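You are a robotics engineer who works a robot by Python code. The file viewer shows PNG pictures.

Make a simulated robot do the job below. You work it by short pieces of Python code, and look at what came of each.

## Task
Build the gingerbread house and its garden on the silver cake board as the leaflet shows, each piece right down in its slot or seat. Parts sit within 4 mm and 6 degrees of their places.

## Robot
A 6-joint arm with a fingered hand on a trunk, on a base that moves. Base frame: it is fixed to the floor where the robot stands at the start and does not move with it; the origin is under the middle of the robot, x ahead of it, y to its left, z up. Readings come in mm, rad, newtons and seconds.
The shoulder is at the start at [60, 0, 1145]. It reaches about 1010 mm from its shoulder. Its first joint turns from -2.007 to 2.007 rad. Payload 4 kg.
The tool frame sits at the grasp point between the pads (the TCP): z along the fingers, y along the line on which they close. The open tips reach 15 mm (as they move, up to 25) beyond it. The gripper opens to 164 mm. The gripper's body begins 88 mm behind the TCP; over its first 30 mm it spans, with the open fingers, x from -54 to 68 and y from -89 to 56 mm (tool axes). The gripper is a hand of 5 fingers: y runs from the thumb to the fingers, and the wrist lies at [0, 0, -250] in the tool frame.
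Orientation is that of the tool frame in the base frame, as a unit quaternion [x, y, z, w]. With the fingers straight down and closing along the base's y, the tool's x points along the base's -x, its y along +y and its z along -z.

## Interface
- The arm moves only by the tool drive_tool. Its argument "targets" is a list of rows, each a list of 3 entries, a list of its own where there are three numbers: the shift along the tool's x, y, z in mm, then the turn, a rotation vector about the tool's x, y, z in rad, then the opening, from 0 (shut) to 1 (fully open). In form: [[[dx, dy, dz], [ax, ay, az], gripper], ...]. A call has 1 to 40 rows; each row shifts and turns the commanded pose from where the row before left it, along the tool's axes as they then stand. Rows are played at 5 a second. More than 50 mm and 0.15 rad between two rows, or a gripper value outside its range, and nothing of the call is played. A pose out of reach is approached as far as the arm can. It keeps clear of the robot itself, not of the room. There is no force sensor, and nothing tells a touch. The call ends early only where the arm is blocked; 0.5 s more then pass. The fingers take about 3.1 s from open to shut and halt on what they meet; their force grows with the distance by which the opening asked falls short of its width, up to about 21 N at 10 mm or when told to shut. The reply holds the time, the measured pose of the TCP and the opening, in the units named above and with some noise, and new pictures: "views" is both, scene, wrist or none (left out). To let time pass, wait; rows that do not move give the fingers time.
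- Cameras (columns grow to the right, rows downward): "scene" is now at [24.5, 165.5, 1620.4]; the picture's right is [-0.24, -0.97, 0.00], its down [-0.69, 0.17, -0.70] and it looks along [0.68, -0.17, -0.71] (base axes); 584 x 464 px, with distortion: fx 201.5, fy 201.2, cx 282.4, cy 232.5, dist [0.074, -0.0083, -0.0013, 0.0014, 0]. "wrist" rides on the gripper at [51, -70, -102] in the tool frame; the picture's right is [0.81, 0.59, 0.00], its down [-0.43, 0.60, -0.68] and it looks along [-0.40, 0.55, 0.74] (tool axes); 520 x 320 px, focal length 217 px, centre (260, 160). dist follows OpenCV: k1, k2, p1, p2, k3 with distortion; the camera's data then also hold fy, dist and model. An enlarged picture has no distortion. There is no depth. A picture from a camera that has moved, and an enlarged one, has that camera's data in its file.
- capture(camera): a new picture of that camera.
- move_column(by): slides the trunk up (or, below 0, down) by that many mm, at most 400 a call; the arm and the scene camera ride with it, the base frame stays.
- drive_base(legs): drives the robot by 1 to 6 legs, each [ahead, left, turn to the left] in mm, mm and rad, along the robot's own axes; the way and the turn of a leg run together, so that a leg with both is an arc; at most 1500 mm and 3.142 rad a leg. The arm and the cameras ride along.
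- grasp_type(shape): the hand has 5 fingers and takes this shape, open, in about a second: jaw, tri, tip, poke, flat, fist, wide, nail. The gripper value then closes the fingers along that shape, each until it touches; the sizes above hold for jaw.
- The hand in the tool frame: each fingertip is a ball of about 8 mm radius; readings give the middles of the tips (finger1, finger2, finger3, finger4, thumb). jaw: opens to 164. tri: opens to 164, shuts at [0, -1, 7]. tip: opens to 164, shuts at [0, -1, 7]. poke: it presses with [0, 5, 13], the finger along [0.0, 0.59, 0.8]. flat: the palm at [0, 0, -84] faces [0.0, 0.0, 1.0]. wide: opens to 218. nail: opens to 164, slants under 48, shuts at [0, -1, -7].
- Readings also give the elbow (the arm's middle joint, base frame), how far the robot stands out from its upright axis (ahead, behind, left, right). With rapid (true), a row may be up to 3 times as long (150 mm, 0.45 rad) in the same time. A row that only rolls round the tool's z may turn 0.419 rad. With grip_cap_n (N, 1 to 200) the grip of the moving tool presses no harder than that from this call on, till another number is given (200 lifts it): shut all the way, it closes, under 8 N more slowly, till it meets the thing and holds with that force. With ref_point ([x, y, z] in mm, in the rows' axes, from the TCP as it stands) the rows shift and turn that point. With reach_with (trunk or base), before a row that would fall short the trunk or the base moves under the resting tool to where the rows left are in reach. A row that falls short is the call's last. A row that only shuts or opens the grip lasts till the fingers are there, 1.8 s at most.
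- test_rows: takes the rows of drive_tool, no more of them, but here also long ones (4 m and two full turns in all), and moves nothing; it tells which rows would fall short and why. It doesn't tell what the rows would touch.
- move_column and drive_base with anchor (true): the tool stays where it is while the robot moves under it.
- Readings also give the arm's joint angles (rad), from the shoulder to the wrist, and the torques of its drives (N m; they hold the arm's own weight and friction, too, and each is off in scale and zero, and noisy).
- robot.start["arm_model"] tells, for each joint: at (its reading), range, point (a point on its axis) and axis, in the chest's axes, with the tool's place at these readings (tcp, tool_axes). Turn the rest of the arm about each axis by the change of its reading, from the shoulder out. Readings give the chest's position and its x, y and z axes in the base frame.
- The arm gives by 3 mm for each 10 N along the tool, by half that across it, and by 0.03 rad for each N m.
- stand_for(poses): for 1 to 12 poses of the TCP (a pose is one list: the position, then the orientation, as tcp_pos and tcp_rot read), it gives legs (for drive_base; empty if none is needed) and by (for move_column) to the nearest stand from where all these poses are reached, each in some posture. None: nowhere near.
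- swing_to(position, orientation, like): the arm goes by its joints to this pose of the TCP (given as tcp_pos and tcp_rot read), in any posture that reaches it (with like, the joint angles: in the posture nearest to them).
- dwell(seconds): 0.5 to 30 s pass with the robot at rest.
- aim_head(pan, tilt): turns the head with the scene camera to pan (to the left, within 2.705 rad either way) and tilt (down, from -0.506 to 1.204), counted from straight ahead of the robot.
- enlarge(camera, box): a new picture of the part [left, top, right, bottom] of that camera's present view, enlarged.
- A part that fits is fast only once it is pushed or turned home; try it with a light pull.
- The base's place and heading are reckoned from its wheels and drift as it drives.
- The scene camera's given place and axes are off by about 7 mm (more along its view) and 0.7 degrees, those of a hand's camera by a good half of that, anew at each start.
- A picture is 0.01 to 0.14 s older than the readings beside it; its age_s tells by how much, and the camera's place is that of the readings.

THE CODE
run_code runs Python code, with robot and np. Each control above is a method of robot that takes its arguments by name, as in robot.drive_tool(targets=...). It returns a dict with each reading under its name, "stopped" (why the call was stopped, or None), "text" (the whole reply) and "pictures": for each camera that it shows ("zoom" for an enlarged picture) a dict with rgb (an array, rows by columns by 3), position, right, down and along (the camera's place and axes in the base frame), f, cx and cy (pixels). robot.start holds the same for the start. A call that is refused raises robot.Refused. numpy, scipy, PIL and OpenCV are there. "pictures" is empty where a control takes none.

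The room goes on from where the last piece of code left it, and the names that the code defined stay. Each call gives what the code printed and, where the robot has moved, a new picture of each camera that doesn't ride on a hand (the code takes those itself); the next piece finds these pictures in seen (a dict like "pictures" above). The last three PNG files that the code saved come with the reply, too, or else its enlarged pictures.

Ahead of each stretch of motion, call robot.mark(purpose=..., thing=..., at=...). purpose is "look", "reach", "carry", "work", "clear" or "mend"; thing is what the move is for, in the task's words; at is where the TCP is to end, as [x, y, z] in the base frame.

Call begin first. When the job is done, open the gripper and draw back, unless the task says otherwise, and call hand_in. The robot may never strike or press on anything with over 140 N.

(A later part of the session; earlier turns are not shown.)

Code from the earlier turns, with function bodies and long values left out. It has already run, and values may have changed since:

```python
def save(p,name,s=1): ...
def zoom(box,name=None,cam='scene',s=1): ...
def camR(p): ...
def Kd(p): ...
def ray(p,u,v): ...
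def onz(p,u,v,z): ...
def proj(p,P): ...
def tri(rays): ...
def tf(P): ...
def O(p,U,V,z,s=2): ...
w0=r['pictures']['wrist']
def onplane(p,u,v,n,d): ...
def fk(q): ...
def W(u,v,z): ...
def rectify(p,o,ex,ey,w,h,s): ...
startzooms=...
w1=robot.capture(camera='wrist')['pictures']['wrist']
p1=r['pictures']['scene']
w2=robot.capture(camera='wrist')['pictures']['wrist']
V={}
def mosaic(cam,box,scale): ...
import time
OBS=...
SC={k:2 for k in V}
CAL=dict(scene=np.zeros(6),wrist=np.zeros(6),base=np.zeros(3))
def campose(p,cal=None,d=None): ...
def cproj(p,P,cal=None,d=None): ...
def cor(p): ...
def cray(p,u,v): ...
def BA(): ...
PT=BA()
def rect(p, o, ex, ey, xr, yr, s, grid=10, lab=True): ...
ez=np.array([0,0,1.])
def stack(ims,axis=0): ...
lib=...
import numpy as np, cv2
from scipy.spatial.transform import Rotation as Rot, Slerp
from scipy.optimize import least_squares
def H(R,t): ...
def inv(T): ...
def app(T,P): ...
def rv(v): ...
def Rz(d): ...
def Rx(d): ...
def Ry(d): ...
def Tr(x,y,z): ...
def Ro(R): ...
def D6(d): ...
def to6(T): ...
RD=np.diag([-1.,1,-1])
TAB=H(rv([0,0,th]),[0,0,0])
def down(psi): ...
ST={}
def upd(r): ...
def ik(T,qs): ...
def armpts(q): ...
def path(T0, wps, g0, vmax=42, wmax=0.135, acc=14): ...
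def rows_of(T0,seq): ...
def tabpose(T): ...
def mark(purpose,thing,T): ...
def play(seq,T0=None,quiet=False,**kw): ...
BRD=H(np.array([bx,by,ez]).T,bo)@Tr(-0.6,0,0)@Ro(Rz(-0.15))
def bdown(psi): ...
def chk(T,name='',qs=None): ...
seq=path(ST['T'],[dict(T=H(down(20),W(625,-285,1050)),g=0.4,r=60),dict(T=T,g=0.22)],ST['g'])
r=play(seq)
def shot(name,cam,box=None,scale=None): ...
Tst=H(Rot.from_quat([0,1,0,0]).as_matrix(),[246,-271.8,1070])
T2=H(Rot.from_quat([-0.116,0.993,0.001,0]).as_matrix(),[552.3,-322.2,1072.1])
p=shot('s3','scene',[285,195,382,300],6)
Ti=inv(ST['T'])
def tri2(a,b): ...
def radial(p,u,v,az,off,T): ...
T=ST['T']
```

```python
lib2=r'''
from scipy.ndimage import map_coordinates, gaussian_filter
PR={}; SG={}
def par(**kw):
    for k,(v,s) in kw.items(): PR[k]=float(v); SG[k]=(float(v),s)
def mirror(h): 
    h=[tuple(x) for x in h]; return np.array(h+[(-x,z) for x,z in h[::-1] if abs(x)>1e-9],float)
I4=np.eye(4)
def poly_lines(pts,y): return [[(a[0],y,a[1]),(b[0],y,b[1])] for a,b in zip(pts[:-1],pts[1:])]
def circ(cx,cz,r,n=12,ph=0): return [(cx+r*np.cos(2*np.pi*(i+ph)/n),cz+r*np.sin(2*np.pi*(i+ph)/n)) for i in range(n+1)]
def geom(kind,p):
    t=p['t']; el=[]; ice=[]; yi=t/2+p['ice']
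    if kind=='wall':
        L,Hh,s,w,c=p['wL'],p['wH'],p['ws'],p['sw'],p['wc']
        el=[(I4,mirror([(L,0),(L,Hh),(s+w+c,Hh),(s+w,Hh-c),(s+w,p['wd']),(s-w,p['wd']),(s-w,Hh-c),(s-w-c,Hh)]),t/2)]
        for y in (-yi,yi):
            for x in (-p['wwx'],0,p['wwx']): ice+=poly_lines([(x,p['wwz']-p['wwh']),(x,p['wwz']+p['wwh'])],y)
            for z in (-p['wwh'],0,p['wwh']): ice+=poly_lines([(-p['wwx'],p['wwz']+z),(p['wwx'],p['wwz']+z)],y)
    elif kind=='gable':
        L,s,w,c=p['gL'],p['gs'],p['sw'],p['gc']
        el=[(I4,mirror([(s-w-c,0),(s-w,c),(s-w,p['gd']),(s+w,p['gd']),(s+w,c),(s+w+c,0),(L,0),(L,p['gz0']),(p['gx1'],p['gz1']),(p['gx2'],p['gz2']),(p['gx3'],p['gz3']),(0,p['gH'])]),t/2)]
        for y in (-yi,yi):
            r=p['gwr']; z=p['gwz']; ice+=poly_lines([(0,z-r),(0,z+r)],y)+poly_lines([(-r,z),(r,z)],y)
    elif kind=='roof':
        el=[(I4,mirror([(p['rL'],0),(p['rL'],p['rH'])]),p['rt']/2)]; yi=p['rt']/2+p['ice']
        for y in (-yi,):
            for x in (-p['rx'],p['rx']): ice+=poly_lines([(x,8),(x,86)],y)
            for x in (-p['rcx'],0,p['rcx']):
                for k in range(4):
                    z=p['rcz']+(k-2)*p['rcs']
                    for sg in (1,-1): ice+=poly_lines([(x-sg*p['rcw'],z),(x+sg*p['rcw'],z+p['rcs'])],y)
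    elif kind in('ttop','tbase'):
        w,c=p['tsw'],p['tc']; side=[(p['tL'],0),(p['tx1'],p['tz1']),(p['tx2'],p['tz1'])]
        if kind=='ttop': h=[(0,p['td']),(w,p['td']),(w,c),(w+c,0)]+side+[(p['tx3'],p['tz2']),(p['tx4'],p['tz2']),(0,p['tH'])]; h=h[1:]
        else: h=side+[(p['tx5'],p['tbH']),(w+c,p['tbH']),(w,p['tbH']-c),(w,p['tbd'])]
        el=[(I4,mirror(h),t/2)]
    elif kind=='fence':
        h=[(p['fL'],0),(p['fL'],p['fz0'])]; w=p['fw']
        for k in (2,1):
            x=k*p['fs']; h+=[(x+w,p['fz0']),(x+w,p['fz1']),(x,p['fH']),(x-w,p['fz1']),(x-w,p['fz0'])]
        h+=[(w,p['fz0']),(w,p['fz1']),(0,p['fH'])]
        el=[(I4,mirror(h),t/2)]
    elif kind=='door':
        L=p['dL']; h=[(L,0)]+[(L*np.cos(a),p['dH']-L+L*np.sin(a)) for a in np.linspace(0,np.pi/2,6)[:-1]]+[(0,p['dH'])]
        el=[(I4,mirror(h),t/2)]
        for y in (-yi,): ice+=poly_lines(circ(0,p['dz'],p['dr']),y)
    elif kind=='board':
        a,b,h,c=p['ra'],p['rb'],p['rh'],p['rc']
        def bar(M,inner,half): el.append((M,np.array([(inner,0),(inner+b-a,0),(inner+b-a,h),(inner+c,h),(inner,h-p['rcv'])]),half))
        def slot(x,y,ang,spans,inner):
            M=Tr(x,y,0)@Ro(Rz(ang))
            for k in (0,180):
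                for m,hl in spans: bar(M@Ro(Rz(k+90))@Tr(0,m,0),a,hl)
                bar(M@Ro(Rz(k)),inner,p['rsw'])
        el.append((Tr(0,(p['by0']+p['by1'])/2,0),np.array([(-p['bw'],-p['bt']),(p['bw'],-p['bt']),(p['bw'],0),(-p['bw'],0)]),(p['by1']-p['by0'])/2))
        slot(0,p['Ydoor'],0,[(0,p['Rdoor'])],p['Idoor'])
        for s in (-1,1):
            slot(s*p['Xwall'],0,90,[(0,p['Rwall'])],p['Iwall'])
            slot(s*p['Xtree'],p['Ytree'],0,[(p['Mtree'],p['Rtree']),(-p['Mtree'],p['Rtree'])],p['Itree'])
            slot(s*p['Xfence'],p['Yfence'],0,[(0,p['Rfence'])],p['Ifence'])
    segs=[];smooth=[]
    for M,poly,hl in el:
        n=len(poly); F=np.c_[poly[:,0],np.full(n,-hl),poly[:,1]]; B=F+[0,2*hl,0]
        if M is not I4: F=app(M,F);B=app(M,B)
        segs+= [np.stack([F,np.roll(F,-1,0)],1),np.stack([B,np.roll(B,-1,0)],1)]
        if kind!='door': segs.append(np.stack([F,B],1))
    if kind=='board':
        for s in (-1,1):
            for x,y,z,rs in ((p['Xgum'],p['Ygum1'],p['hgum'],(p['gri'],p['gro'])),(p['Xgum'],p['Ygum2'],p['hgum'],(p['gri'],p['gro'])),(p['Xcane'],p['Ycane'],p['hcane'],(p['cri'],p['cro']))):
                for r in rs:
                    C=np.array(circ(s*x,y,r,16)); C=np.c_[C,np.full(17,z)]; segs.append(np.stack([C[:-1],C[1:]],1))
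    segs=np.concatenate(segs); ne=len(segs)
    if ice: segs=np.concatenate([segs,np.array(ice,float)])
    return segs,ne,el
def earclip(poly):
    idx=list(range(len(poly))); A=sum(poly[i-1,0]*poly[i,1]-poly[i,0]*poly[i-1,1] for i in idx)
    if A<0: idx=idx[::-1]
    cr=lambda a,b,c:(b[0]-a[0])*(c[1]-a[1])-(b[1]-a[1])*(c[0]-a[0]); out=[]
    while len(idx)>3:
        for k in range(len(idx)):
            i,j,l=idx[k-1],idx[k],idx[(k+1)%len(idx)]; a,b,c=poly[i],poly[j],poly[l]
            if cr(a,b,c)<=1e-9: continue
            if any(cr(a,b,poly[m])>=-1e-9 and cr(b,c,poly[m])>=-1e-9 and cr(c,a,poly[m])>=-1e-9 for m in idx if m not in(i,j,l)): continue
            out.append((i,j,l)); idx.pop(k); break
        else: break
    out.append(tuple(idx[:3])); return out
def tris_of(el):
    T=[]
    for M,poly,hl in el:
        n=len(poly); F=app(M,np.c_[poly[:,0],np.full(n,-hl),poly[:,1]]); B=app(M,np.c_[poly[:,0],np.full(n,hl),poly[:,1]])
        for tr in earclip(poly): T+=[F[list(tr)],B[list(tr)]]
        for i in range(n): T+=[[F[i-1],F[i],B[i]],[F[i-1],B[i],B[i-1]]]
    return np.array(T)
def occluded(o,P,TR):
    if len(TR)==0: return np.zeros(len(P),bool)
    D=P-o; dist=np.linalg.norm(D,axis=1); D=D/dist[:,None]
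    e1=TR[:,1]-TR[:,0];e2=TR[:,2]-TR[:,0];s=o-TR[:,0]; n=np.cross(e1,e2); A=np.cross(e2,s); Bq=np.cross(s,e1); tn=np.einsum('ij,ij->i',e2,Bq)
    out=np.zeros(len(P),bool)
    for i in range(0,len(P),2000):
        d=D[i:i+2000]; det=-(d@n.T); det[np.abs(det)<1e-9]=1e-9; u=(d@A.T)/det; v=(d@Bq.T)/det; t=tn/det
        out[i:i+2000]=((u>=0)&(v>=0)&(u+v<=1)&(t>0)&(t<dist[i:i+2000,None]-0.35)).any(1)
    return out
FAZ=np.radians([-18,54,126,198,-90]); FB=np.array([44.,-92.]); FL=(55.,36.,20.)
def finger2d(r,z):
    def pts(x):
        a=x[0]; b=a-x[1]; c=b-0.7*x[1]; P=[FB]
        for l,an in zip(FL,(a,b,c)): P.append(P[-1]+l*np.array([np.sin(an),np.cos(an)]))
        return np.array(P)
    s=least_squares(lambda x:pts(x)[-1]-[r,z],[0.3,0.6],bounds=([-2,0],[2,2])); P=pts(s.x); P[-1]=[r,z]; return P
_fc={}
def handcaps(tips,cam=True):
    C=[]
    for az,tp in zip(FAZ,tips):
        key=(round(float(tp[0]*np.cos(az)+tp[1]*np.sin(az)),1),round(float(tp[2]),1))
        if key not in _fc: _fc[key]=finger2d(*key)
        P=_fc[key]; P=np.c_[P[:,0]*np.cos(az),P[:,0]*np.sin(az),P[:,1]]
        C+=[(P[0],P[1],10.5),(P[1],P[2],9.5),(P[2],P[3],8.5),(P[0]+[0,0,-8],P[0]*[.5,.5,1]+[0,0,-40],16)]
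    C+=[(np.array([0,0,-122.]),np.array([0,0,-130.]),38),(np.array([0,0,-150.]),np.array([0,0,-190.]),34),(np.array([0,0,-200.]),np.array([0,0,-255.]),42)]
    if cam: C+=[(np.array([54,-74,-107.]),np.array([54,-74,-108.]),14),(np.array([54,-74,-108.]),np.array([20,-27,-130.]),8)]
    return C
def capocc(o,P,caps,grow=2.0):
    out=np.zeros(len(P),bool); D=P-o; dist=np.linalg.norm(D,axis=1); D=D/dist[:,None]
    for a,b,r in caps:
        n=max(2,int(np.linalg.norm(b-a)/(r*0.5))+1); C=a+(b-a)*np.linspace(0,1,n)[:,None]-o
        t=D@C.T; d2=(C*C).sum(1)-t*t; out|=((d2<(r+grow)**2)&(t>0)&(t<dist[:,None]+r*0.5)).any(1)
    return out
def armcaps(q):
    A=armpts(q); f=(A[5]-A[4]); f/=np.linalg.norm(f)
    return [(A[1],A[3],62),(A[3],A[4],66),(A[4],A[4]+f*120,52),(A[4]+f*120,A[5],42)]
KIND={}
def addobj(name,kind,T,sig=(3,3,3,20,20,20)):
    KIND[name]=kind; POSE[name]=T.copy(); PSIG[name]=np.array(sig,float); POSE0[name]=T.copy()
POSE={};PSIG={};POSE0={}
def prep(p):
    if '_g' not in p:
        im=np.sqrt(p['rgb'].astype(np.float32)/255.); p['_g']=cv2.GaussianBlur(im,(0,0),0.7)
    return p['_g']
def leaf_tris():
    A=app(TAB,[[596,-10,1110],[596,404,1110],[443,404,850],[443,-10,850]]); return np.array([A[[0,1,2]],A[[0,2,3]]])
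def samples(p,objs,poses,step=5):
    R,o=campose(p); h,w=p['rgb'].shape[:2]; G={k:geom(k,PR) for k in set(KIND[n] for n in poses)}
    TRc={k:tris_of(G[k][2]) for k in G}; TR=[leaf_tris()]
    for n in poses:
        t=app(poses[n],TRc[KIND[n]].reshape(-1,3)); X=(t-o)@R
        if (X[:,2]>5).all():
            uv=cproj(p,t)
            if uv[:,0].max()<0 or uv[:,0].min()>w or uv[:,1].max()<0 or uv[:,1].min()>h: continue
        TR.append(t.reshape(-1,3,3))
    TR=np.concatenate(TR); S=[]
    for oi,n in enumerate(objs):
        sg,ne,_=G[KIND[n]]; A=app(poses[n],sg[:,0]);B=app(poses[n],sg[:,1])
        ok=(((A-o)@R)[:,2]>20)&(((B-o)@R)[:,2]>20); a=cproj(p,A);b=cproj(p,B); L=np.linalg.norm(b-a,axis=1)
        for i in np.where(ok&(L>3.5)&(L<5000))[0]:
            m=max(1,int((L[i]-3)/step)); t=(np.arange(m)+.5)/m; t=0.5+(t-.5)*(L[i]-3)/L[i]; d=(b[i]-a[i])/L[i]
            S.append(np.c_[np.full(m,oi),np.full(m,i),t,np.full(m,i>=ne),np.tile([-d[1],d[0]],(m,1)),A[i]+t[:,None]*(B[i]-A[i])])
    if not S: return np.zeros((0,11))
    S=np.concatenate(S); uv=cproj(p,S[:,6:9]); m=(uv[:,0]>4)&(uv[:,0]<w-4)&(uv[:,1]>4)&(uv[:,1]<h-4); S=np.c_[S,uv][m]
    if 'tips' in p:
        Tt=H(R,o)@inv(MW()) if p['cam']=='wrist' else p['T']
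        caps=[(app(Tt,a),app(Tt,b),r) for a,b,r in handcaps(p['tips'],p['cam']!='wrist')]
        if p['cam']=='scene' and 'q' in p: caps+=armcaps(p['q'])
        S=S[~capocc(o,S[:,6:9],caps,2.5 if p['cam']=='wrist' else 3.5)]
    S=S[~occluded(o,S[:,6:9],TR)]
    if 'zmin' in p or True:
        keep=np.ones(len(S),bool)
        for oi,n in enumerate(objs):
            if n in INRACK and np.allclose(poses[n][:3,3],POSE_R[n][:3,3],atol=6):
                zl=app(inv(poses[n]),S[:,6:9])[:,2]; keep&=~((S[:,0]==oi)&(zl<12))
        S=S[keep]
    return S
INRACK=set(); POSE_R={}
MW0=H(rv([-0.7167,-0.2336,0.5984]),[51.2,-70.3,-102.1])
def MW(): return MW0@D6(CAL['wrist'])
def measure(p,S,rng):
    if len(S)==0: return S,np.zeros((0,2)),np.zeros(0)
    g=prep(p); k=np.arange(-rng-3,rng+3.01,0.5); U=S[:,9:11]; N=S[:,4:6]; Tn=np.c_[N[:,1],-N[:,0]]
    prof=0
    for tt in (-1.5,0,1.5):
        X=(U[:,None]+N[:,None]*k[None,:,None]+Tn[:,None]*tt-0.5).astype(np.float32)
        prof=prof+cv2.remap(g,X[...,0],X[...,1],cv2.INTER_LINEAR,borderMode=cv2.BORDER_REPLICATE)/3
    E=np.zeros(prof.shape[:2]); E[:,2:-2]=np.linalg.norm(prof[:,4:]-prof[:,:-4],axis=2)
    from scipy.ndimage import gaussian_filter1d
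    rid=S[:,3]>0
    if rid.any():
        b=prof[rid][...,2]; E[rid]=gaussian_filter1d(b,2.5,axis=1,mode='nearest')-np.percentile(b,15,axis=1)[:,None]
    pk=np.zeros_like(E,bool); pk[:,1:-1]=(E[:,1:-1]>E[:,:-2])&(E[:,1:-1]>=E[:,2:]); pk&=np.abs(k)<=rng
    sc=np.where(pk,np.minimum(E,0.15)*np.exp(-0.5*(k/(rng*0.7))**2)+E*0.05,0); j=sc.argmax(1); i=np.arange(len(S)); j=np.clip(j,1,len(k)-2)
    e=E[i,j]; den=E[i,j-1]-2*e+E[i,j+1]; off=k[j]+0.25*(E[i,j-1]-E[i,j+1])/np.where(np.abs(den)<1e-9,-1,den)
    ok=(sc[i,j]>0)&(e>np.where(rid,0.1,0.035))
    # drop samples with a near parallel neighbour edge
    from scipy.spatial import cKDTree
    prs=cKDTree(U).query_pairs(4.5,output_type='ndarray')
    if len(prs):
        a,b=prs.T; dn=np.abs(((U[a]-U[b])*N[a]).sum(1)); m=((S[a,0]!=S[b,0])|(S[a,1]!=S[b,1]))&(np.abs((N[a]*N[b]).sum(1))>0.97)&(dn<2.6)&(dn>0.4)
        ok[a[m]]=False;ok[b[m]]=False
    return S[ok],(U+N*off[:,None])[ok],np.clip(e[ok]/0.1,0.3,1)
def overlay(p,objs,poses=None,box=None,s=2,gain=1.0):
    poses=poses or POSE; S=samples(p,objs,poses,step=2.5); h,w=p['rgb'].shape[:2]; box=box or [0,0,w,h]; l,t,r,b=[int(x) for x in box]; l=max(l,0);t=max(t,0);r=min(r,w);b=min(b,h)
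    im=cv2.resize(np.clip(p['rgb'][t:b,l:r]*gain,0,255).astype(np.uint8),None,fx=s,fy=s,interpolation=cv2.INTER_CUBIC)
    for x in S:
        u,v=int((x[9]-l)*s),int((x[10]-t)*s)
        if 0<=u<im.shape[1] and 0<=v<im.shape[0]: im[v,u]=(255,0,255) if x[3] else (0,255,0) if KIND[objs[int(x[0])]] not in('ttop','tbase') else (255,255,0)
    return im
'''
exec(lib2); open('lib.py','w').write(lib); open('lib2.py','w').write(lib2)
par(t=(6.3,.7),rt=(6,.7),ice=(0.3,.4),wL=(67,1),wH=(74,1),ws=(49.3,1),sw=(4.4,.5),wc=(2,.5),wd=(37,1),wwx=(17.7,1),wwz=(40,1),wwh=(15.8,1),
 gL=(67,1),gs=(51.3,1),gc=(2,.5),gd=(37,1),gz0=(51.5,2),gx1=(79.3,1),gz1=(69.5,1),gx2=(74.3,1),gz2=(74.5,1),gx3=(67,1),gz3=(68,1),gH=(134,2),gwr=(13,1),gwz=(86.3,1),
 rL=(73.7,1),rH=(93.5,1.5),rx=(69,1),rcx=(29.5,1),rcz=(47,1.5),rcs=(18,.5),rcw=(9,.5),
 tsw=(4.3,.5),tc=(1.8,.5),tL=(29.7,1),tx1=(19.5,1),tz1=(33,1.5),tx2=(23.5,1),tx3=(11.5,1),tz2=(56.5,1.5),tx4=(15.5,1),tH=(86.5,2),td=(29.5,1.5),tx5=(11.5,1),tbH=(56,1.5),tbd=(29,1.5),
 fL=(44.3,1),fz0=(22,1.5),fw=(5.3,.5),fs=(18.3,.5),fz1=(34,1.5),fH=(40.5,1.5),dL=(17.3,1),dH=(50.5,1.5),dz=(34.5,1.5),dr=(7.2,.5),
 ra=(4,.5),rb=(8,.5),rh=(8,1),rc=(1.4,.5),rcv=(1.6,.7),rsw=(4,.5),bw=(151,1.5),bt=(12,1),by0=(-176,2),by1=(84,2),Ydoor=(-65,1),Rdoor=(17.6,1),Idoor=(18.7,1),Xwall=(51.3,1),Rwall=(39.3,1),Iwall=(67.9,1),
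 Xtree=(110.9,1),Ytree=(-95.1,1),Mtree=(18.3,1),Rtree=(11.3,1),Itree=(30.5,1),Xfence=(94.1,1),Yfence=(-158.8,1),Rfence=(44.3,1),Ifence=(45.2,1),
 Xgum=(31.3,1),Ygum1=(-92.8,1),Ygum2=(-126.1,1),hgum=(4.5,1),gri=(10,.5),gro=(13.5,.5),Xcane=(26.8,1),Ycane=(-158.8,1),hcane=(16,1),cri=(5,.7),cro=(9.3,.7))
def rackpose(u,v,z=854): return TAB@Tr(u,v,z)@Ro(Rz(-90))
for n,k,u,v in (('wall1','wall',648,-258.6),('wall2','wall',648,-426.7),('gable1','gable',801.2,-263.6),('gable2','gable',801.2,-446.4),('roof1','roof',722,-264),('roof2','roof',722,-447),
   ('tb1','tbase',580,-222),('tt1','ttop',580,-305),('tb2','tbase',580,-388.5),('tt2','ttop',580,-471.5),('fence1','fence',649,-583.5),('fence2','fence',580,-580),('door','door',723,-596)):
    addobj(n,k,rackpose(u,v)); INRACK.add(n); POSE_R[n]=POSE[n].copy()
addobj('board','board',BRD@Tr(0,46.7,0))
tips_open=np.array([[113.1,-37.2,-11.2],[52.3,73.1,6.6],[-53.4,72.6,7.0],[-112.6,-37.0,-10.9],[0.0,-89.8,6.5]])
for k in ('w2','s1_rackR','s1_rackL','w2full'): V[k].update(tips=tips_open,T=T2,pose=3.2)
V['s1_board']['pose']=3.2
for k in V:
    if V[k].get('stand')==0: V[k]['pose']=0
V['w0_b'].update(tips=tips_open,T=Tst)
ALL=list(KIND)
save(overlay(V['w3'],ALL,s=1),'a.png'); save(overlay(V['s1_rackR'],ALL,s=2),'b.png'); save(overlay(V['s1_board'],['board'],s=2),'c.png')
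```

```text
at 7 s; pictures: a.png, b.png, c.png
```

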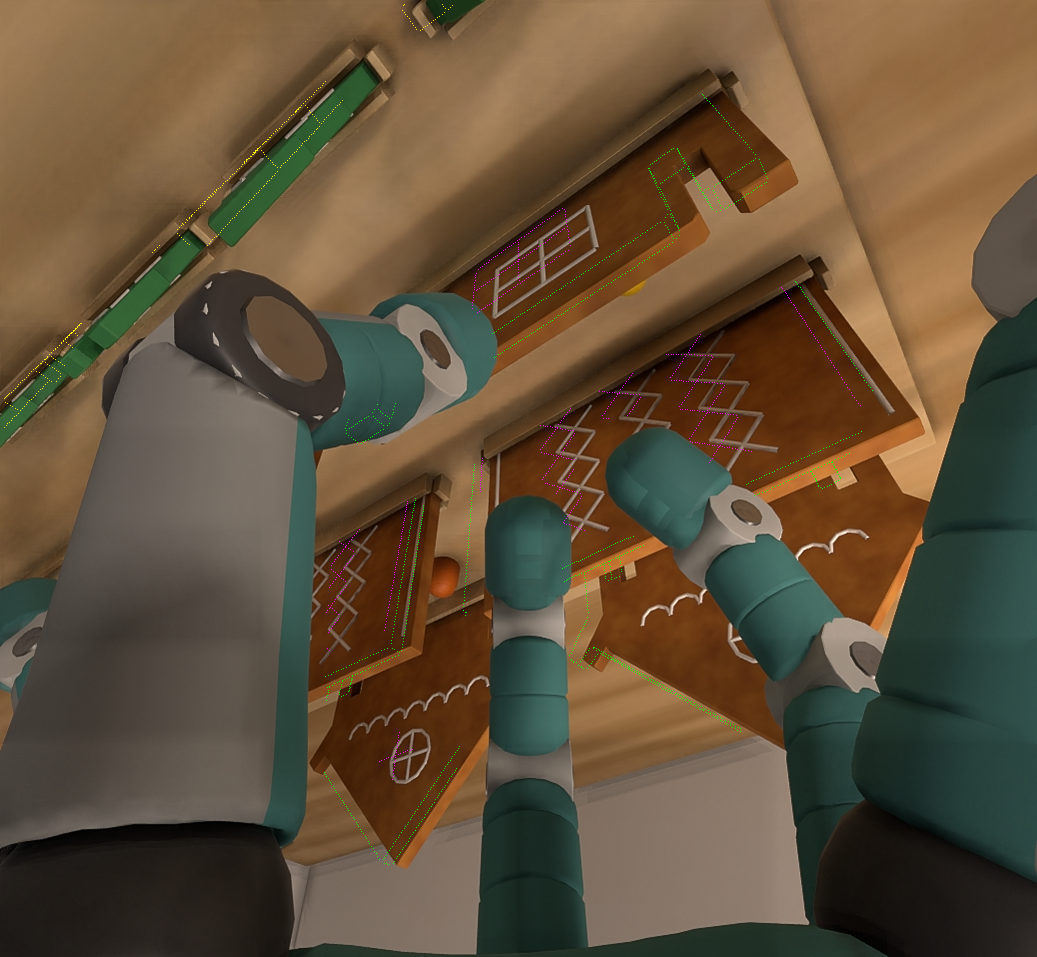

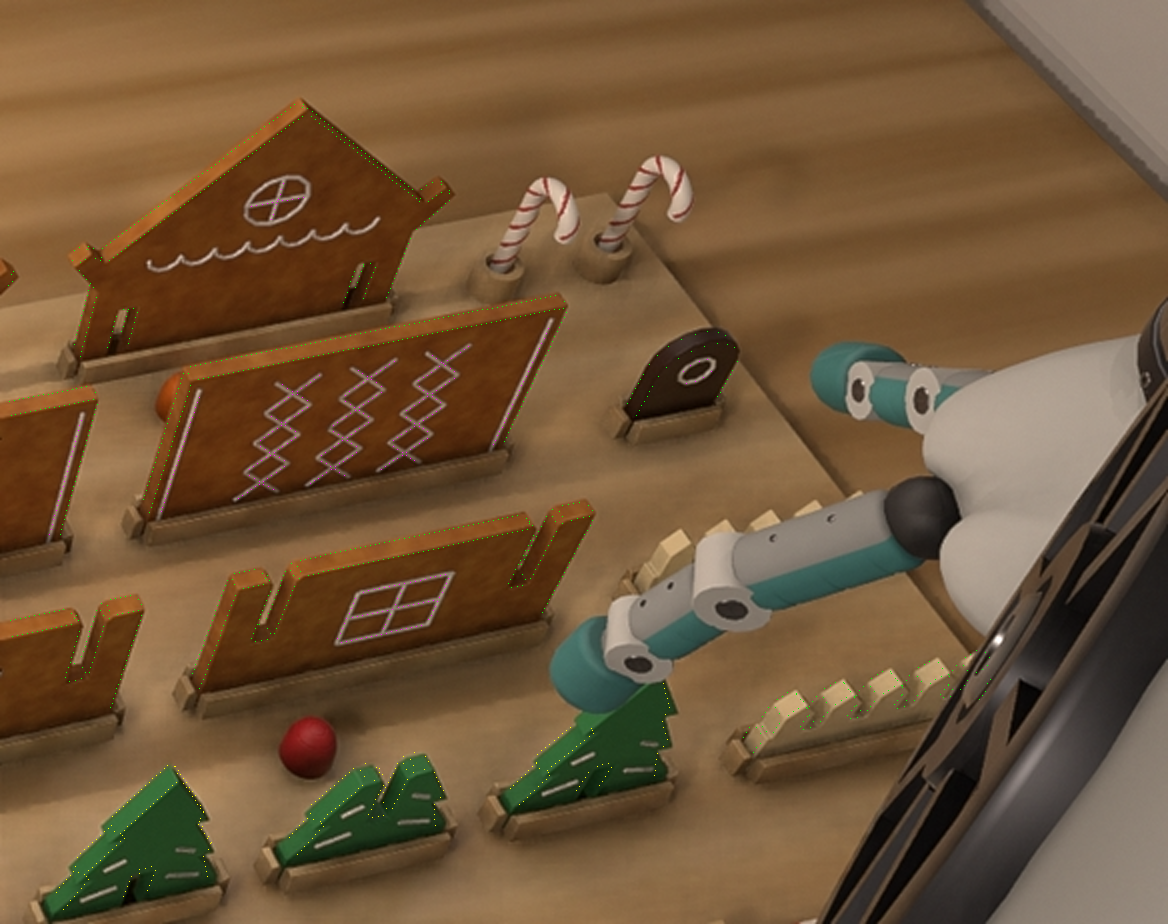

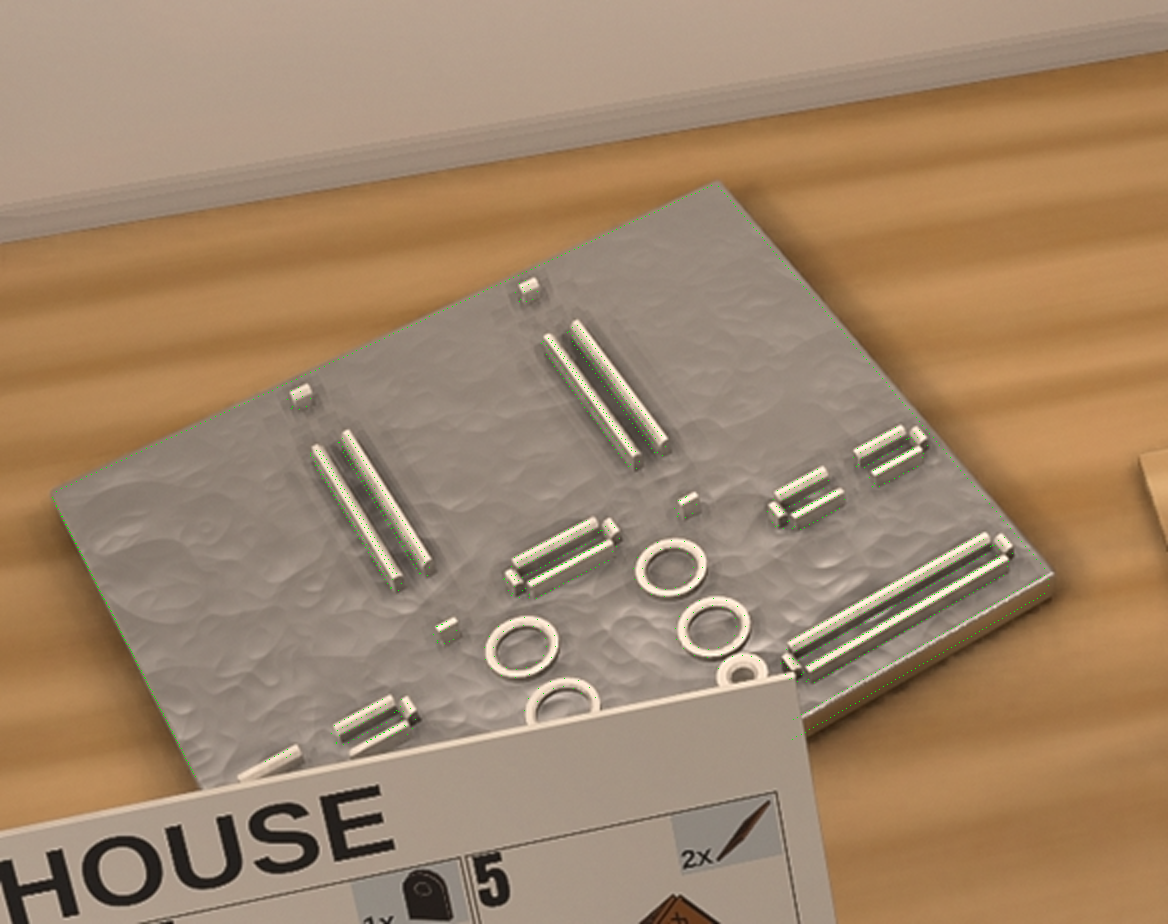

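```python
SC['w3']=1
for n,uv in dict(w1c=(543,262),w1TL=(597,247),w1BR=(496,271),g2c=(410,756),r1TLf=(918,417)).items(): OBS[n]['w3']=uv
OBS['r1TRf'].pop('w2')
Pold=PT
import io,contextlib
with contextlib.redirect_stdout(io.StringIO()) as f_: PT=BA()
print('\n'.join(f_.getvalue().split('\n')[:14]))
def kabsch(A,B):
    ca,cb=A.mean(0),B.mean(0); U,_,Vt=np.linalg.svd((B-cb).T@(A-ca)); R=U@np.diag([1,1,np.linalg.det(U@Vt)])@Vt; return H(R,cb-R@ca)
ks=['w1c','w2c','g1c','g2c','bB','bL','bR','stopBR','ringBL','rackFL']
K_=kabsch(np.array([Pold[k] for k in ks]),np.array([PT[k] for k in ks])); print(to6(K_))
for n in POSE: POSE[n]=K_@POSE[n]; POSE0[n]=POSE[n].copy()
for n in POSE_R: POSE_R[n]=POSE[n].copy()
lib3=r'''
SHOT={}   # (cam,pose) -> 6 correction
def setd():
    for p in V.values():
        if 'pose' in p: p['d']=SHOT.setdefault((p['cam'],p['pose']),np.zeros(6))
SSIG=dict(scene=np.array([.5,.5,.5,.7,.7,.7]),wrist=np.array([1.,1.,1.,2.,2.,2.]))
def gn(res,x0,nrob,iters=3,c=1.0,eps=1e-2):
    x=x0.copy()
    for it in range(iters):
        r=res(x); J=np.empty((len(r),len(x)))
        for i in range(len(x)):
            y=x.copy(); y[i]+=eps; J[:,i]=(res(y)-r)/eps
        dx=np.zeros(len(x))
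        for k in range(4):
            rr=r+J@dx; w=np.ones(len(r)); w[:nrob]=1/(1+(rr[:nrob]/c)**2)*WEDGE
            A=J.T@(J*w[:,None]); dx=-np.linalg.solve(A+1e-9*np.eye(len(x)),J.T@(w*r))
        x+=dx
    return x,np.linalg.inv(A+1e-9*np.eye(len(x))),res(x)
WEDGE=0.3
def bigfit(views,rounds=(6,4,2.5),keys=None,verbose=True):
    # views: name -> (objects to fit, scene poses dict name->key in POSE)
    setd()
    for rng in rounds:
        M={}
        for v,(objs,present) in views.items():
            S=samples(V[v],objs,{n:POSE[n] for n in present},step=7); M[v]=measure(V[v],S,rng)
        on=sorted(set(n for v in views for n in views[v][0])); kk=list(PR) if keys is None else keys
        sh=sorted(set((V[v]['cam'],V[v]['pose']) for v in views)); base={n:POSE[n].copy() for n in on}
        x0=np.r_[[PR[k] for k in kk],np.zeros(6*len(on)),CAL['scene'],CAL['wrist'],CAL['base'],np.concatenate([SHOT[s] for s in sh])]
        cache={}
        def unpack(x):
            p=dict(PR); p.update(zip(kk,x[:len(kk)])); i=len(kk); po={n:base[n]@D6(x[i+6*j:i+6*j+6]) for j,n in enumerate(on)}; i+=6*len(on)
            cal=dict(scene=x[i:i+6],wrist=x[i+6:i+12],base=x[i+12:i+15]); i+=15
            return p,po,cal,{s:x[i+6*j:i+6*j+6] for j,s in enumerate(sh)}
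        def res(x):
            p,po,cal,sd=unpack(x); key=x[:len(kk)].tobytes()
            if cache.get('k')!=key: cache['k']=key; cache['G']={k:geom(k,p)[0] for k in set(KIND[n] for n in on)}
            Wg={n:app(po[n],cache['G'][KIND[n]].reshape(-1,3)).reshape(-1,2,3) for n in on}; r=[]
            for v,(objs,_) in views.items():
                S,m,w=M[v]; off=np.cumsum([0]+[len(Wg[n]) for n in objs]); sg=np.concatenate([Wg[n] for n in objs])[off[S[:,0].astype(int)]+S[:,1].astype(int)]
                X=sg[:,0]+S[:,2:3]*(sg[:,1]-sg[:,0]); uv=cproj(V[v],X,cal,sd[(V[v]['cam'],V[v]['pose'])]); r.append(((uv-m)*S[:,4:6]).sum(1)*w/0.5)
            r.append([(p[k]-SG[k][0])/SG[k][1] for k in kk]); r+=[cal['scene']/[5,5,9,9,9,9],cal['wrist']/[3,3,3,5,5,5],cal['base']/10]
            r+=[sd[s]/SSIG[s[0]] for s in sh]
            rk=[n for n in on if n in POSE_R]; zm=np.mean([po[n][2,3] for n in rk]) if rk else 0
            for n in on:
                d=to6(inv(POSE0[n])@po[n]); r.append(d/[8,8,8,50,50,30]); r.append(po[n][:2,2]/(0.001 if n=='board' else 0.002))
                if n in rk: r.append([(po[n][2,3]-zm)/0.1])
            if rk: r.append([(p['wd']-p['gd'])/1.0]); r.append([(zm-(po['board'][2,3]-p['bt'])-4)/1.0] if 'board' in po else [0])
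            return np.concatenate(r)
        nrob=sum(len(M[v][0]) for v in views); x,cov,r=gn(res,x0,nrob,iters=2)
        p,po,cal,sd=unpack(x); PR.update(p); POSE.update(po); CAL.update({k:v.copy() for k,v in cal.items()}); SHOT.update({k:v.copy() for k,v in sd.items()}); setd()
        i=0;s=''
        for v in views: n=len(M[v][0]); s+=' %s:%d/%.2f'%(v,n,np.median(np.abs(r[i:i+n]))*.5 if n else 0); i+=n
        if verbose: print(rng,s)
    sdv=np.sqrt(np.diag(cov)); i=len(kk)+6*len(on)
    if verbose:
        print('CAL',CAL,'sd',sdv[i:i+15])
        for s in sh: print(s,SHOT[s])
    return dict(zip(kk,sdv))
def showpose(n,F=None):
    X=inv(TAB if F is None else F)@POSE[n]; e=Rot.from_matrix(X[:3,:3]).as_euler('ZXY',degrees=True); print(n,X[:3,3],'yaw,rx,ry',e)
'''
exec(lib3); open('lib3.py','w').write(lib3)
RK=[n for n in ALL if n!='board']
V['s0_b']=dict(startzooms['b'],cam='scene',stand=0,pose=0)
views={v:(RK,ALL) for v in ('s0_r1','s0_r2','s0_r3','s1_rackL','s1_rackR','w3','s3')}
views['w2']=(ALL,ALL)
for v in ('s1_board','s0_b','w0_b'): views[v]=(['board'],ALL)
t0=time.time(); sdp=bigfit(views,rounds=(7,5,3,2.5)); print(time.time()-t0)
print({k:round(v,2) for k,v in PR.items()})
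for n in ALL: showpose(n)
```

```text
{'scene': array([ -3.21,  -4.86,  -4.94,  -2.87, -13.12,   4.63]), 'wrist': array([-1.88,  0.17,  1.94, -0.12, -0.84, -2.09]), 'base': array([ 4.1 ,  0.01, -0.41])} 
sd [3.91 3.04 5.84 1.97 4.15 3.59 1.45 2.42 2.63 2.02 3.64 3.91 2.15 1.61 1.01 0.93 1.09 3.63]
w1c [ 650.03 -256.57  890.85] {'s1_rackL': [-0.3, -1.4], 'w2': [-1.3, 0.7], 's0_r1': [-0.3, 0.4], 's0_r3': [0.1, 0.6], 'w3': [-0.2, -0.2]}
w1TL [ 649.55 -238.1   906.49] {'s1_rackL': [-0.1, 3.9], 'w2': [-1.6, 0.8], 's0_r1': [2.6, 0.3], 'w3': [0.2, 0.1]}
w1BR [ 648.77 -274.74  876.46] {'s1_rackL': [-1.4, -3.6], 'w2': [1.9, -0.3], 's0_r1': [-1.4, 1.1], 'w3': [-0.7, 0.2]}
w2c [ 650.25 -425.87  890.83] {'s1_rackL': [0.2, -0.0], 'w2': [0.2, 0.1], 's0_r1': [0.0, 0.7], 's1_rackR': [0.2, -0.9]}
w2TR [ 650.48 -443.89  906.09] {'s1_rackL': [-0.0, 0.0], 'w2': [-0.3, 0.3], 's0_r1': [0.2, 0.5]}
w2BL [ 649.73 -407.49  875.48] {'s1_rackL': [-0.2, -0.7], 'w2': [0.9, -0.8], 's0_r1': [-0.0, -0.6]}
g1c [ 803.51 -260.38  939.56] {'s1_rackL': [0.2, -1.2], 'w2': [1.6, -0.3], 's0_r1': [0.1, -0.3]}
g2c [ 803.33 -444.51  939.61] {'s1_rackL': [1.0, 0.7], 's0_r1': [0.5, -0.4], 'w3': [0.7, -0.1]}
r1TLf [ 725.23 -186.95  944.44] {'s1_rackL': [2.7, -2.0], 'w2': [1.5, -3.7], 's0_r1': [-0.9, -0.1], 'w3': [0.1, -0.0]}
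r1TRf [ 724.72 -335.33  944.42] {'s1_rackL': [-0.2, 0.5], 's0_r1': [0.1, -0.6]}
rackFL [ 469.74 -168.11  849.53] {'w2': [0.1, 0.3], 's0_r3': [-0.1, 0.4], 'w0_a': [-3.5, 0.1], 'p1': [-0.4, 2.6]}
bB [1034.6   -20.72  859.2 ] {'s1_board': [2.1, -0.9], 'w2': [1.0, 0.5], 's0_zs': [-0.7, 0.5]}
[ 7.82  5.67 -4.96  0.85 -2.68  0.57]
7  s0_r1:988/0.20 s0_r2:633/0.25 s0_r3:661/0.25 s1_rackL:896/0.21 s1_rackR:622/0.26 w3:635/0.19 s3:410/0.27 w2:1145/0.22 s1_board:622/0.18 s0_b:270/0.46 w0_b:312/0.27
5  s0_r1:984/0.14 s0_r2:628/0.16 s0_r3:646/0.16 s1_rackL:884/0.14 s1_rackR:592/0.15 w3:706/0.18 s3:399/0.17 w2:1156/0.20 s1_board:682/0.18 s0_b:343/0.37 w0_b:316/0.19
3  s0_r1:973/0.13 s0_r2:611/0.14 s0_r3:634/0.12 s1_rackL:879/0.12 s1_rackR:584/0.14 w3:717/0.19 s3:408/0.15 w2:1198/0.18 s1_board:673/0.21 s0_b:306/0.32 w0_b:317/0.22
2.5  s0_r1:982/0.13 s0_r2:613/0.15 s0_r3:636/0.12 s1_rackL:889/0.13 s1_rackR:589/0.13 w3:720/0.19 s3:411/0.14 w2:1220/0.17 s1_board:646/0.22 s0_b:310/0.27 w0_b:301/0.20
CAL {'scene': array([ -1.51,  -2.84,   2.57,  -1.35, -11.1 ,   7.22]), 'wrist': array([-3.47, -0.33,  4.33, -1.22,  0.4 ,  0.17]), 'base': array([ 5.93, -0.11,  0.93])} sd [1.93 1.67 2.33 0.94 2.4  2.41 1.05 1.36 1.52 1.26 2.42 2.58 0.93 1.21 0.85]
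('scene', 0) [-0.08 -0.16 -0.31 -0.26  0.02 -0.23]
('scene', 3.2) [ 0.02  0.22  0.05  0.18 -0.03  0.15]
('scene', 7.1) [ 0.05 -0.09  0.27  0.08 -0.05  0.12]
('wrist', 0) [-0.56 -0.17  0.02  0.42 -1.91  0.54]
('wrist', 3.2) [0.24 0.22 0.81 0.11 1.01 0.89]
('wrist', 7.1) [-0.07 -0.09 -0.34 -0.73  0.96 -1.4 ]
37.71346092224121
{'t': np.float64(6.59), 'rt': np.float64(6.79), 'ice': np.float64(0.19), 'wL': np.float64(66.67), 'wH': np.float64(73.63), 'ws': np.float64(49.3), 'sw': np.float64(4.19), 'wc': np.float64(2.43), 'wd': np.float64(36.64), 'wwx': np.float64(17.7), 'wwz': np.float64(39.49), 'wwh': np.float64(15.75), 'gL': np.float64(66.85), 'gs': np.float64(51.37), 'gc': np.float64(2.0), 'gd': np.float64(37.29), 'gz0': np.float64(50.93), 'gx1': np.float64(79.98), 'gz1': np.float64(69.3), 'gx2': np.float64(74.26), 'gz2': np.float64(75.12), 'gx3': np.float64(67.14), 'gz3': np.float64(68.14), 'gH': np.float64(135.27), 'gwr': np.float64(13.0), 'gwz': np.float64(86.51), 'rL': np.float64(73.55), 'rH': np.float64(93.32), 'rx': np.float64(69.0), 'rcx': np.float64(29.53), 'rcz': np.float64(47.0), 'rcs': np.float64(17.56), 'rcw': np.float64(8.92), 'tsw': np.float64(4.18), 'tc': np.float64(2.27), 'tL': np.float64(36.16), 'tx1': np.float64(18.88), 'tz1': np.float64(31.69), 'tx2': np.float64(24.29), 'tx3': np.float64(12.09), 'tz2': np.float64(55.47), 'tx4': np.float64(17.23), 'tH': np.float64(86.08), 'td': np.float64(28.88), 'tx5': np.float64(12.67), 'tbH': np.float64(54.85), 'tbd': np.float64(27.46), 'fL': np.float64(43.92), 'fz0': np.float64(22.58), 'fw': np.float64(5.58), 'fs': np.float64(18.3), 'fz1': np.float64(33.06), 'fH': np.float64(40.52), 'dL': np.float64(17.2), 'dH': np.float64(51.72), 'dz': np.float64(34.16), 'dr': np.float64(6.91), 'ra': np.float64(4.25), 'rb': np.float64(8.12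), 'rh': np.float64(8.8), 'rc': np.float64(0.42), 'rcv': np.float64(2.33), 'rsw': np.float64(3.87), 'bw': np.float64(152.35), 'bt': np.float64(12.28), 'by0': np.float64(-177.46), 'by1': np.float64(86.61), 'Ydoor': np.float64(-64.93), 'Rdoor': np.float64(17.3), 'Idoor': np.float64(18.68), 'Xwall': np.float64(51.18), 'Rwall': np.float64(39.58), 'Iwall': np.float64(68.23), 'Xtree': np.float64(110.46), 'Ytree': np.float64(-94.84), 'Mtree': np.float64(18.25), 'Rtree': np.float64(11.1), 'Itree': np.float64(30.78), 'Xfence': np.float64(93.55), 'Yfence': np.float64(-158.6), 'Rfence': np.float64(44.3), 'Ifence': np.float64(45.48), 'Xgum': np.float64(31.46), 'Ygum1': np.float64(-92.8), 'Ygum2': np.float64(-126.11), 'hgum': np.float64(4.65), 'gri': np.float64(10.29), 'gro': np.float64(13.79), 'Xcane': np.float64(26.5), 'Ycane': np.float64(-158.43), 'hcane': np.float64(16.58), 'cri': np.float64(5.0), 'cro': np.float64(9.47)}
wall1 [ 652.43 -257.63  852.33] yaw,rx,ry [-89.95  -0.03  -0.04]
wall2 [ 652.57 -425.26  852.37] yaw,rx,ry [-89.97  -0.01  -0.04]
gable1 [ 805.5  -262.57  852.38] yaw,rx,ry [-89.85   0.04   0.02]
gable2 [ 805.77 -445.29  852.36] yaw,rx,ry [-89.82   0.03  -0.  ]
roof1 [ 726.37 -262.48  852.34] yaw,rx,ry [-89.97   0.    -0.07]
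roof2 [ 726.48 -444.87  852.37] yaw,rx,ry [-89.97  -0.03  -0.07]
tb1 [ 583.39 -218.3   852.34] yaw,rx,ry [-90.12   0.    -0.03]
tt1 [ 583.45 -302.11  852.34] yaw,rx,ry [-90.08  -0.11   0.02]
tb2 [ 583.58 -385.91  852.37] yaw,rx,ry [-90.01   0.02   0.01]
tt2 [ 583.63 -469.71  852.38] yaw,rx,ry [-89.89  -0.02   0.04]
fence1 [ 652.55 -577.83  852.35] yaw,rx,ry [-89.72  -0.     0.02]
fence2 [ 590.53 -579.01  852.36] yaw,rx,ry [-90.26  -0.    -0.02]
door [ 727.48 -593.83  852.36] yaw,rx,ry [-89.86  -0.     0.  ]
board [896.61  84.8  859.91] yaw,rx,ry [-68.34   0.09   0.08]
at 7 s; pictures: none, as the robot has not moved
```

```python
def vistool(p):
    R,o=campose(p); return H(R,o)@inv(MW())
Tv=vistool(V['w3']); print('vis vs reading',to6(inv(ST['T'])@Tv)); 
def go(wps,T0=None,quiet=False,pk={},**kw):
    T0=ST['C'] if T0 is None else T0
    seq=path(T0,wps,ST['g'],**pk); r=play(seq,T0,quiet=quiet,**kw); ST['C']=seq[-1][0].copy(); return r
def grip(g,extra=0,**kw):
    r=upd(robot.drive_tool(targets=[[[0,0,0],[0,0,0],g]]*(1+extra),**kw)); ST['g']=g
    print('t',r['time'],'open',r['opening'],'tips',np.round(ST['tips'][[1,2,4]],1).tolist(),r['stopped'] or ''); return r
ST['C']=Tv
def level(T):
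    y=T[:3,1].copy(); y[2]=0; y/=np.linalg.norm(y); return H(np.array([np.cross(y,ez),y,ez]).T,T[:3,3])
def gpose(n,z,x=0,y=1.3,R=np.eye(3)): return level(POSE[n])@Tr(x,0,z)@Ro(RD)@Ro(R)@Tr(0,y,0)
G=gpose('wall1',PR['wH']-6); print(tabpose(G))
mark('reach','side wall',G)
go([dict(T=G@Tr(0,0,-30),r=15),dict(T=G,v=18)])
p=shot('w4','wrist',[87,0,433,213],3); save(p,'a.png')
grip(0,grip_cap_n=12)
p=shot('w5','wrist',[87,0,433,213],3); save(p,'b.png')
```

```text
vis vs reading [ 0.05 -1.42  0.18  0.1  -1.16 -0.35]
uvz [ 653.7 -257.6  920. ] psi 0.05 z-axis [ 0.  0. -1.]
t 8.4 4 rows; uvz [ 656.4 -257.2  918.5] psi -0.13 z-axis [-0.  0. -1.] err [0.4 2.6 1.5 2.5 3.1 3. ] open 37.1 chest z 1144.6
t 10.5 open 6.8 tips [[6.1, 8.8, 6.2], [-7.1, 8.6, 5.7], [0.3, -8.9, 5.5]]
at 10 s; pictures: scene, a.png, b.png
```

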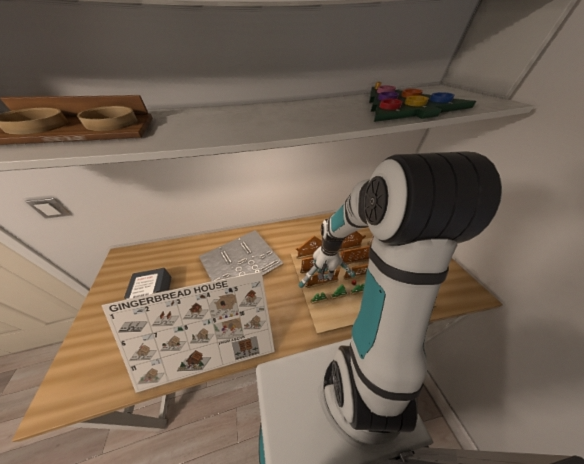

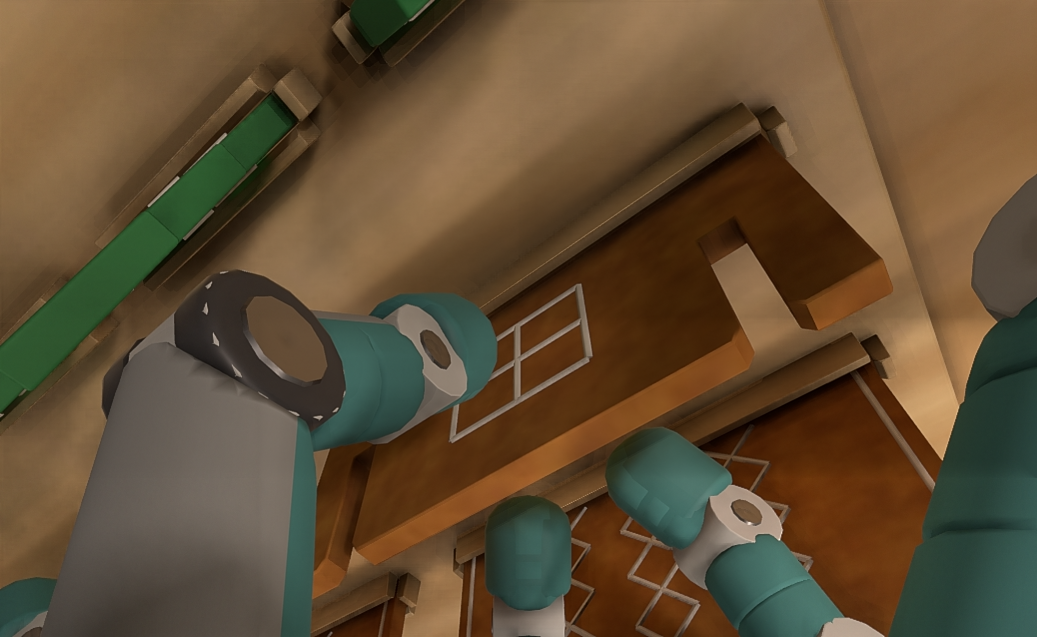

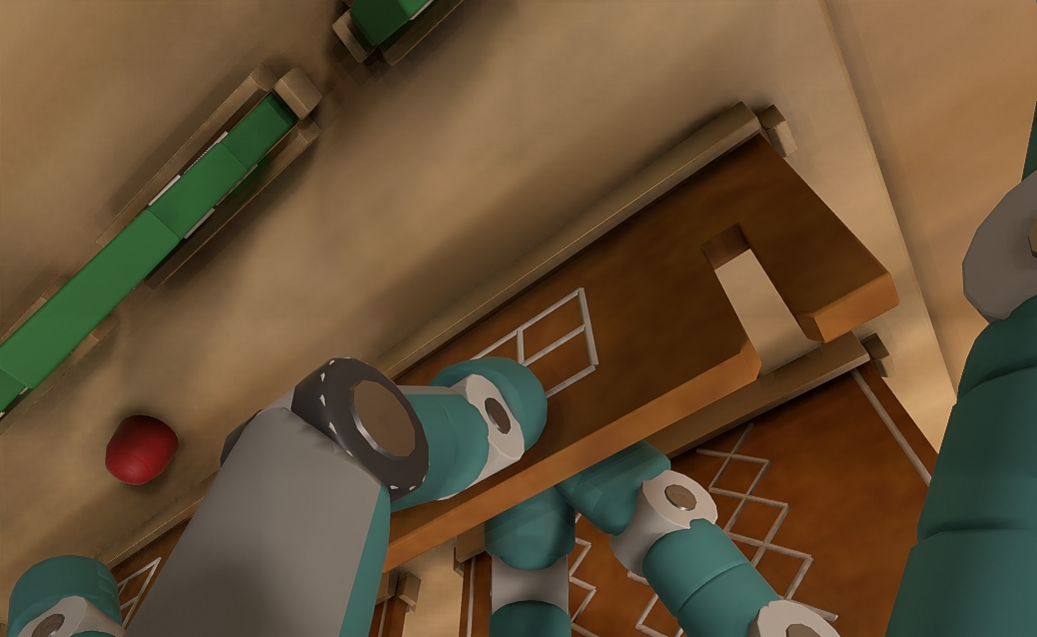

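```python
lib4=r'''
def present(): return list(KIND)
def fit(names,free=(),fixed=None,rounds=(10,6,3,2.5),fsig=(3,3,3,60,60,60),verbose=True,shots=True,step=6):
    setd(); fixed=[n for n in KIND if n not in free] if fixed is None else list(fixed); objs=list(free)+fixed
    sh=sorted(set((V[v]['cam'],V[v]['pose']) for v in names)) if shots else []; pri={n:POSE[n].copy() for n in free}
    G={k:geom(k,PR)[0] for k in set(KIND[n] for n in objs)}
    for rng in rounds:
        M={}
        for v in names:
            S,m,w=measure(V[v],samples(V[v],objs,POSE,step=step),rng); X=np.zeros((len(S),3))
            for i,n in enumerate(objs):
                k=S[:,0]==i; sg=G[KIND[n]][S[k,1].astype(int)]; X[k]=sg[:,0]+S[k,2:3]*(sg[:,1]-sg[:,0])
            M[v]=(S,m,w,X)
        base={n:POSE[n].copy() for n in free}; nf=len(free)
        x0=np.r_[np.zeros(6*nf),np.concatenate([SHOT[s] for s in sh]) if sh else []]
        def res(x):
            po=[base[n]@D6(x[6*j:6*j+6]) for j,n in enumerate(free)]+[POSE[n] for n in fixed]; Ts=np.array(po); r=[]
            sd={s:x[6*nf+6*j:6*nf+6*j+6] for j,s in enumerate(sh)}
            for v in names:
                S,m,w,X=M[v]; T=Ts[S[:,0].astype(int)]; Xw=np.einsum('nij,nj->ni',T[:,:3,:3],X)+T[:,:3,3]
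                r.append(((cproj(V[v],Xw,None,sd.get((V[v]['cam'],V[v]['pose'])))-m)*S[:,4:6]).sum(1)*w/0.5 if len(S) else [])
            r+=[sd[s]/SSIG[s[0]]/1.5 for s in sh]
            for j,n in enumerate(free):
                C=Tr(0,0,ZC.get(KIND[n],0)); r.append(to6(inv(pri[n]@C)@po[j]@C)/np.array(fsig[n] if isinstance(fsig,dict) else fsig))
            return np.concatenate(r)
        nrob=sum(len(M[v][0]) for v in names); x,cov,r=gn(res,x0,nrob,iters=2,c=max(1,rng/3))
        for j,n in enumerate(free): POSE[n]=base[n]@D6(x[6*j:6*j+6])
        for j,s in enumerate(sh): SHOT[s]=x[6*nf+6*j:6*nf+6*j+6].copy()
        setd()
    sdv=np.sqrt(np.diag(cov)); i=0
    if verbose:
        for v in names:
            S=M[v][0]; rr=np.abs(r[i:i+len(S)])*.5; i+=len(S)
            print(' ',v,' '.join('%s:%d/%.2f'%(n,(S[:,0]==j).sum(),np.median(rr[S[:,0]==j])) for j,n in enumerate(objs) if (S[:,0]==j).sum()>5))
        for j,n in enumerate(free): print('  moved',n,to6(inv(pri[n])@POSE[n]).round(1),'sd',sdv[6*j:6*j+6].round(1))
        for j,s in enumerate(sh): print('  shot',s,SHOT[s].round(1),'sd',sdv[6*nf+6*j:6*nf+6*j+6].round(1))
ZC=dict(wall=60,gable=90,roof=80,ttop=65,tbase=40,fence=25,door=35)
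def seed(name,Tt):
    # start the wrist shot's correction from the expected true tool pose
    p=V[name]; Tc=H(camR(p),p['position']); SHOT[(p['cam'],p['pose'])]=to6(inv(Tc)@Tt@MW())-CAL['wrist']; setd()
'''
exec(lib4); open('lib4.py','w').write(lib4)
fit(['w4'],rounds=(14,8,4,2.5)); Tv4=vistool(V['w4']); print('vis-cmd',to6(inv(ST['C'])@Tv4),'vis-read',to6(inv(V['w4']['T'])@Tv4))
RACK={n:POSE[n].copy() for n in RK}
seed('w5',Tv4)
POSE['wall1']=POSE['wall1']@Ro(Rx(-2))
fit(['w5'],free=['wall1'],rounds=(14,8,4,2.5)); Tv=vistool(V['w5']); print('vis-cmd',to6(inv(ST['C'])@Tv),'vis-read',to6(inv(ST['T'])@Tv))
print('in hand',to6(inv(Tv)@POSE['wall1']@Tr(0,0,PR['wH']-6)@Ro(RD)))
showpose('wall1')
save(overlay(V['w5'],ALL,s=1),'a.png')
```

```text
w4 wall1:331/0.27 roof1:137/0.25 roof2:16/0.16 tb1:16/0.72 tt1:107/0.62
  shot ('wrist', 8.4) [-1.8 -0.8 -1.8  1.1 -1.6 -2.7] sd [0.1 0.1 0.  0.5 0.6 0.4]
vis-cmd [0.49 0.85 0.16 1.5  1.21 2.08] vis-read [ 0.08 -1.78 -1.3  -0.99 -1.92 -0.91]
  w5 wall1:266/0.27 roof1:137/0.16 tb1:20/1.35 tt1:137/0.62
  moved wall1 [ 0.   0.3  1.2  6.6 -0.2 -0.9] sd [0.1 0.1 0.2 2.  2.  1.3]
  shot ('wrist', 10.5) [-2.1 -0.6 -2.1  1.   0.3 -0.2] sd [0.2 0.2 0.1 1.1 1.  0.8]
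vis-cmd [ 0.35  0.84 -0.31 -0.91  3.52  2.75] vis-read [ 0.04 -1.77 -1.57 -3.4   0.4  -0.24]
in hand [-0.32  0.13 -0.84 29.74 -4.5  -1.81]
wall1 [ 652.75 -257.67  853.5 ] yaw,rx,ry [-90.01  -1.65  -0.05]
at 10 s; pictures: a.png
```

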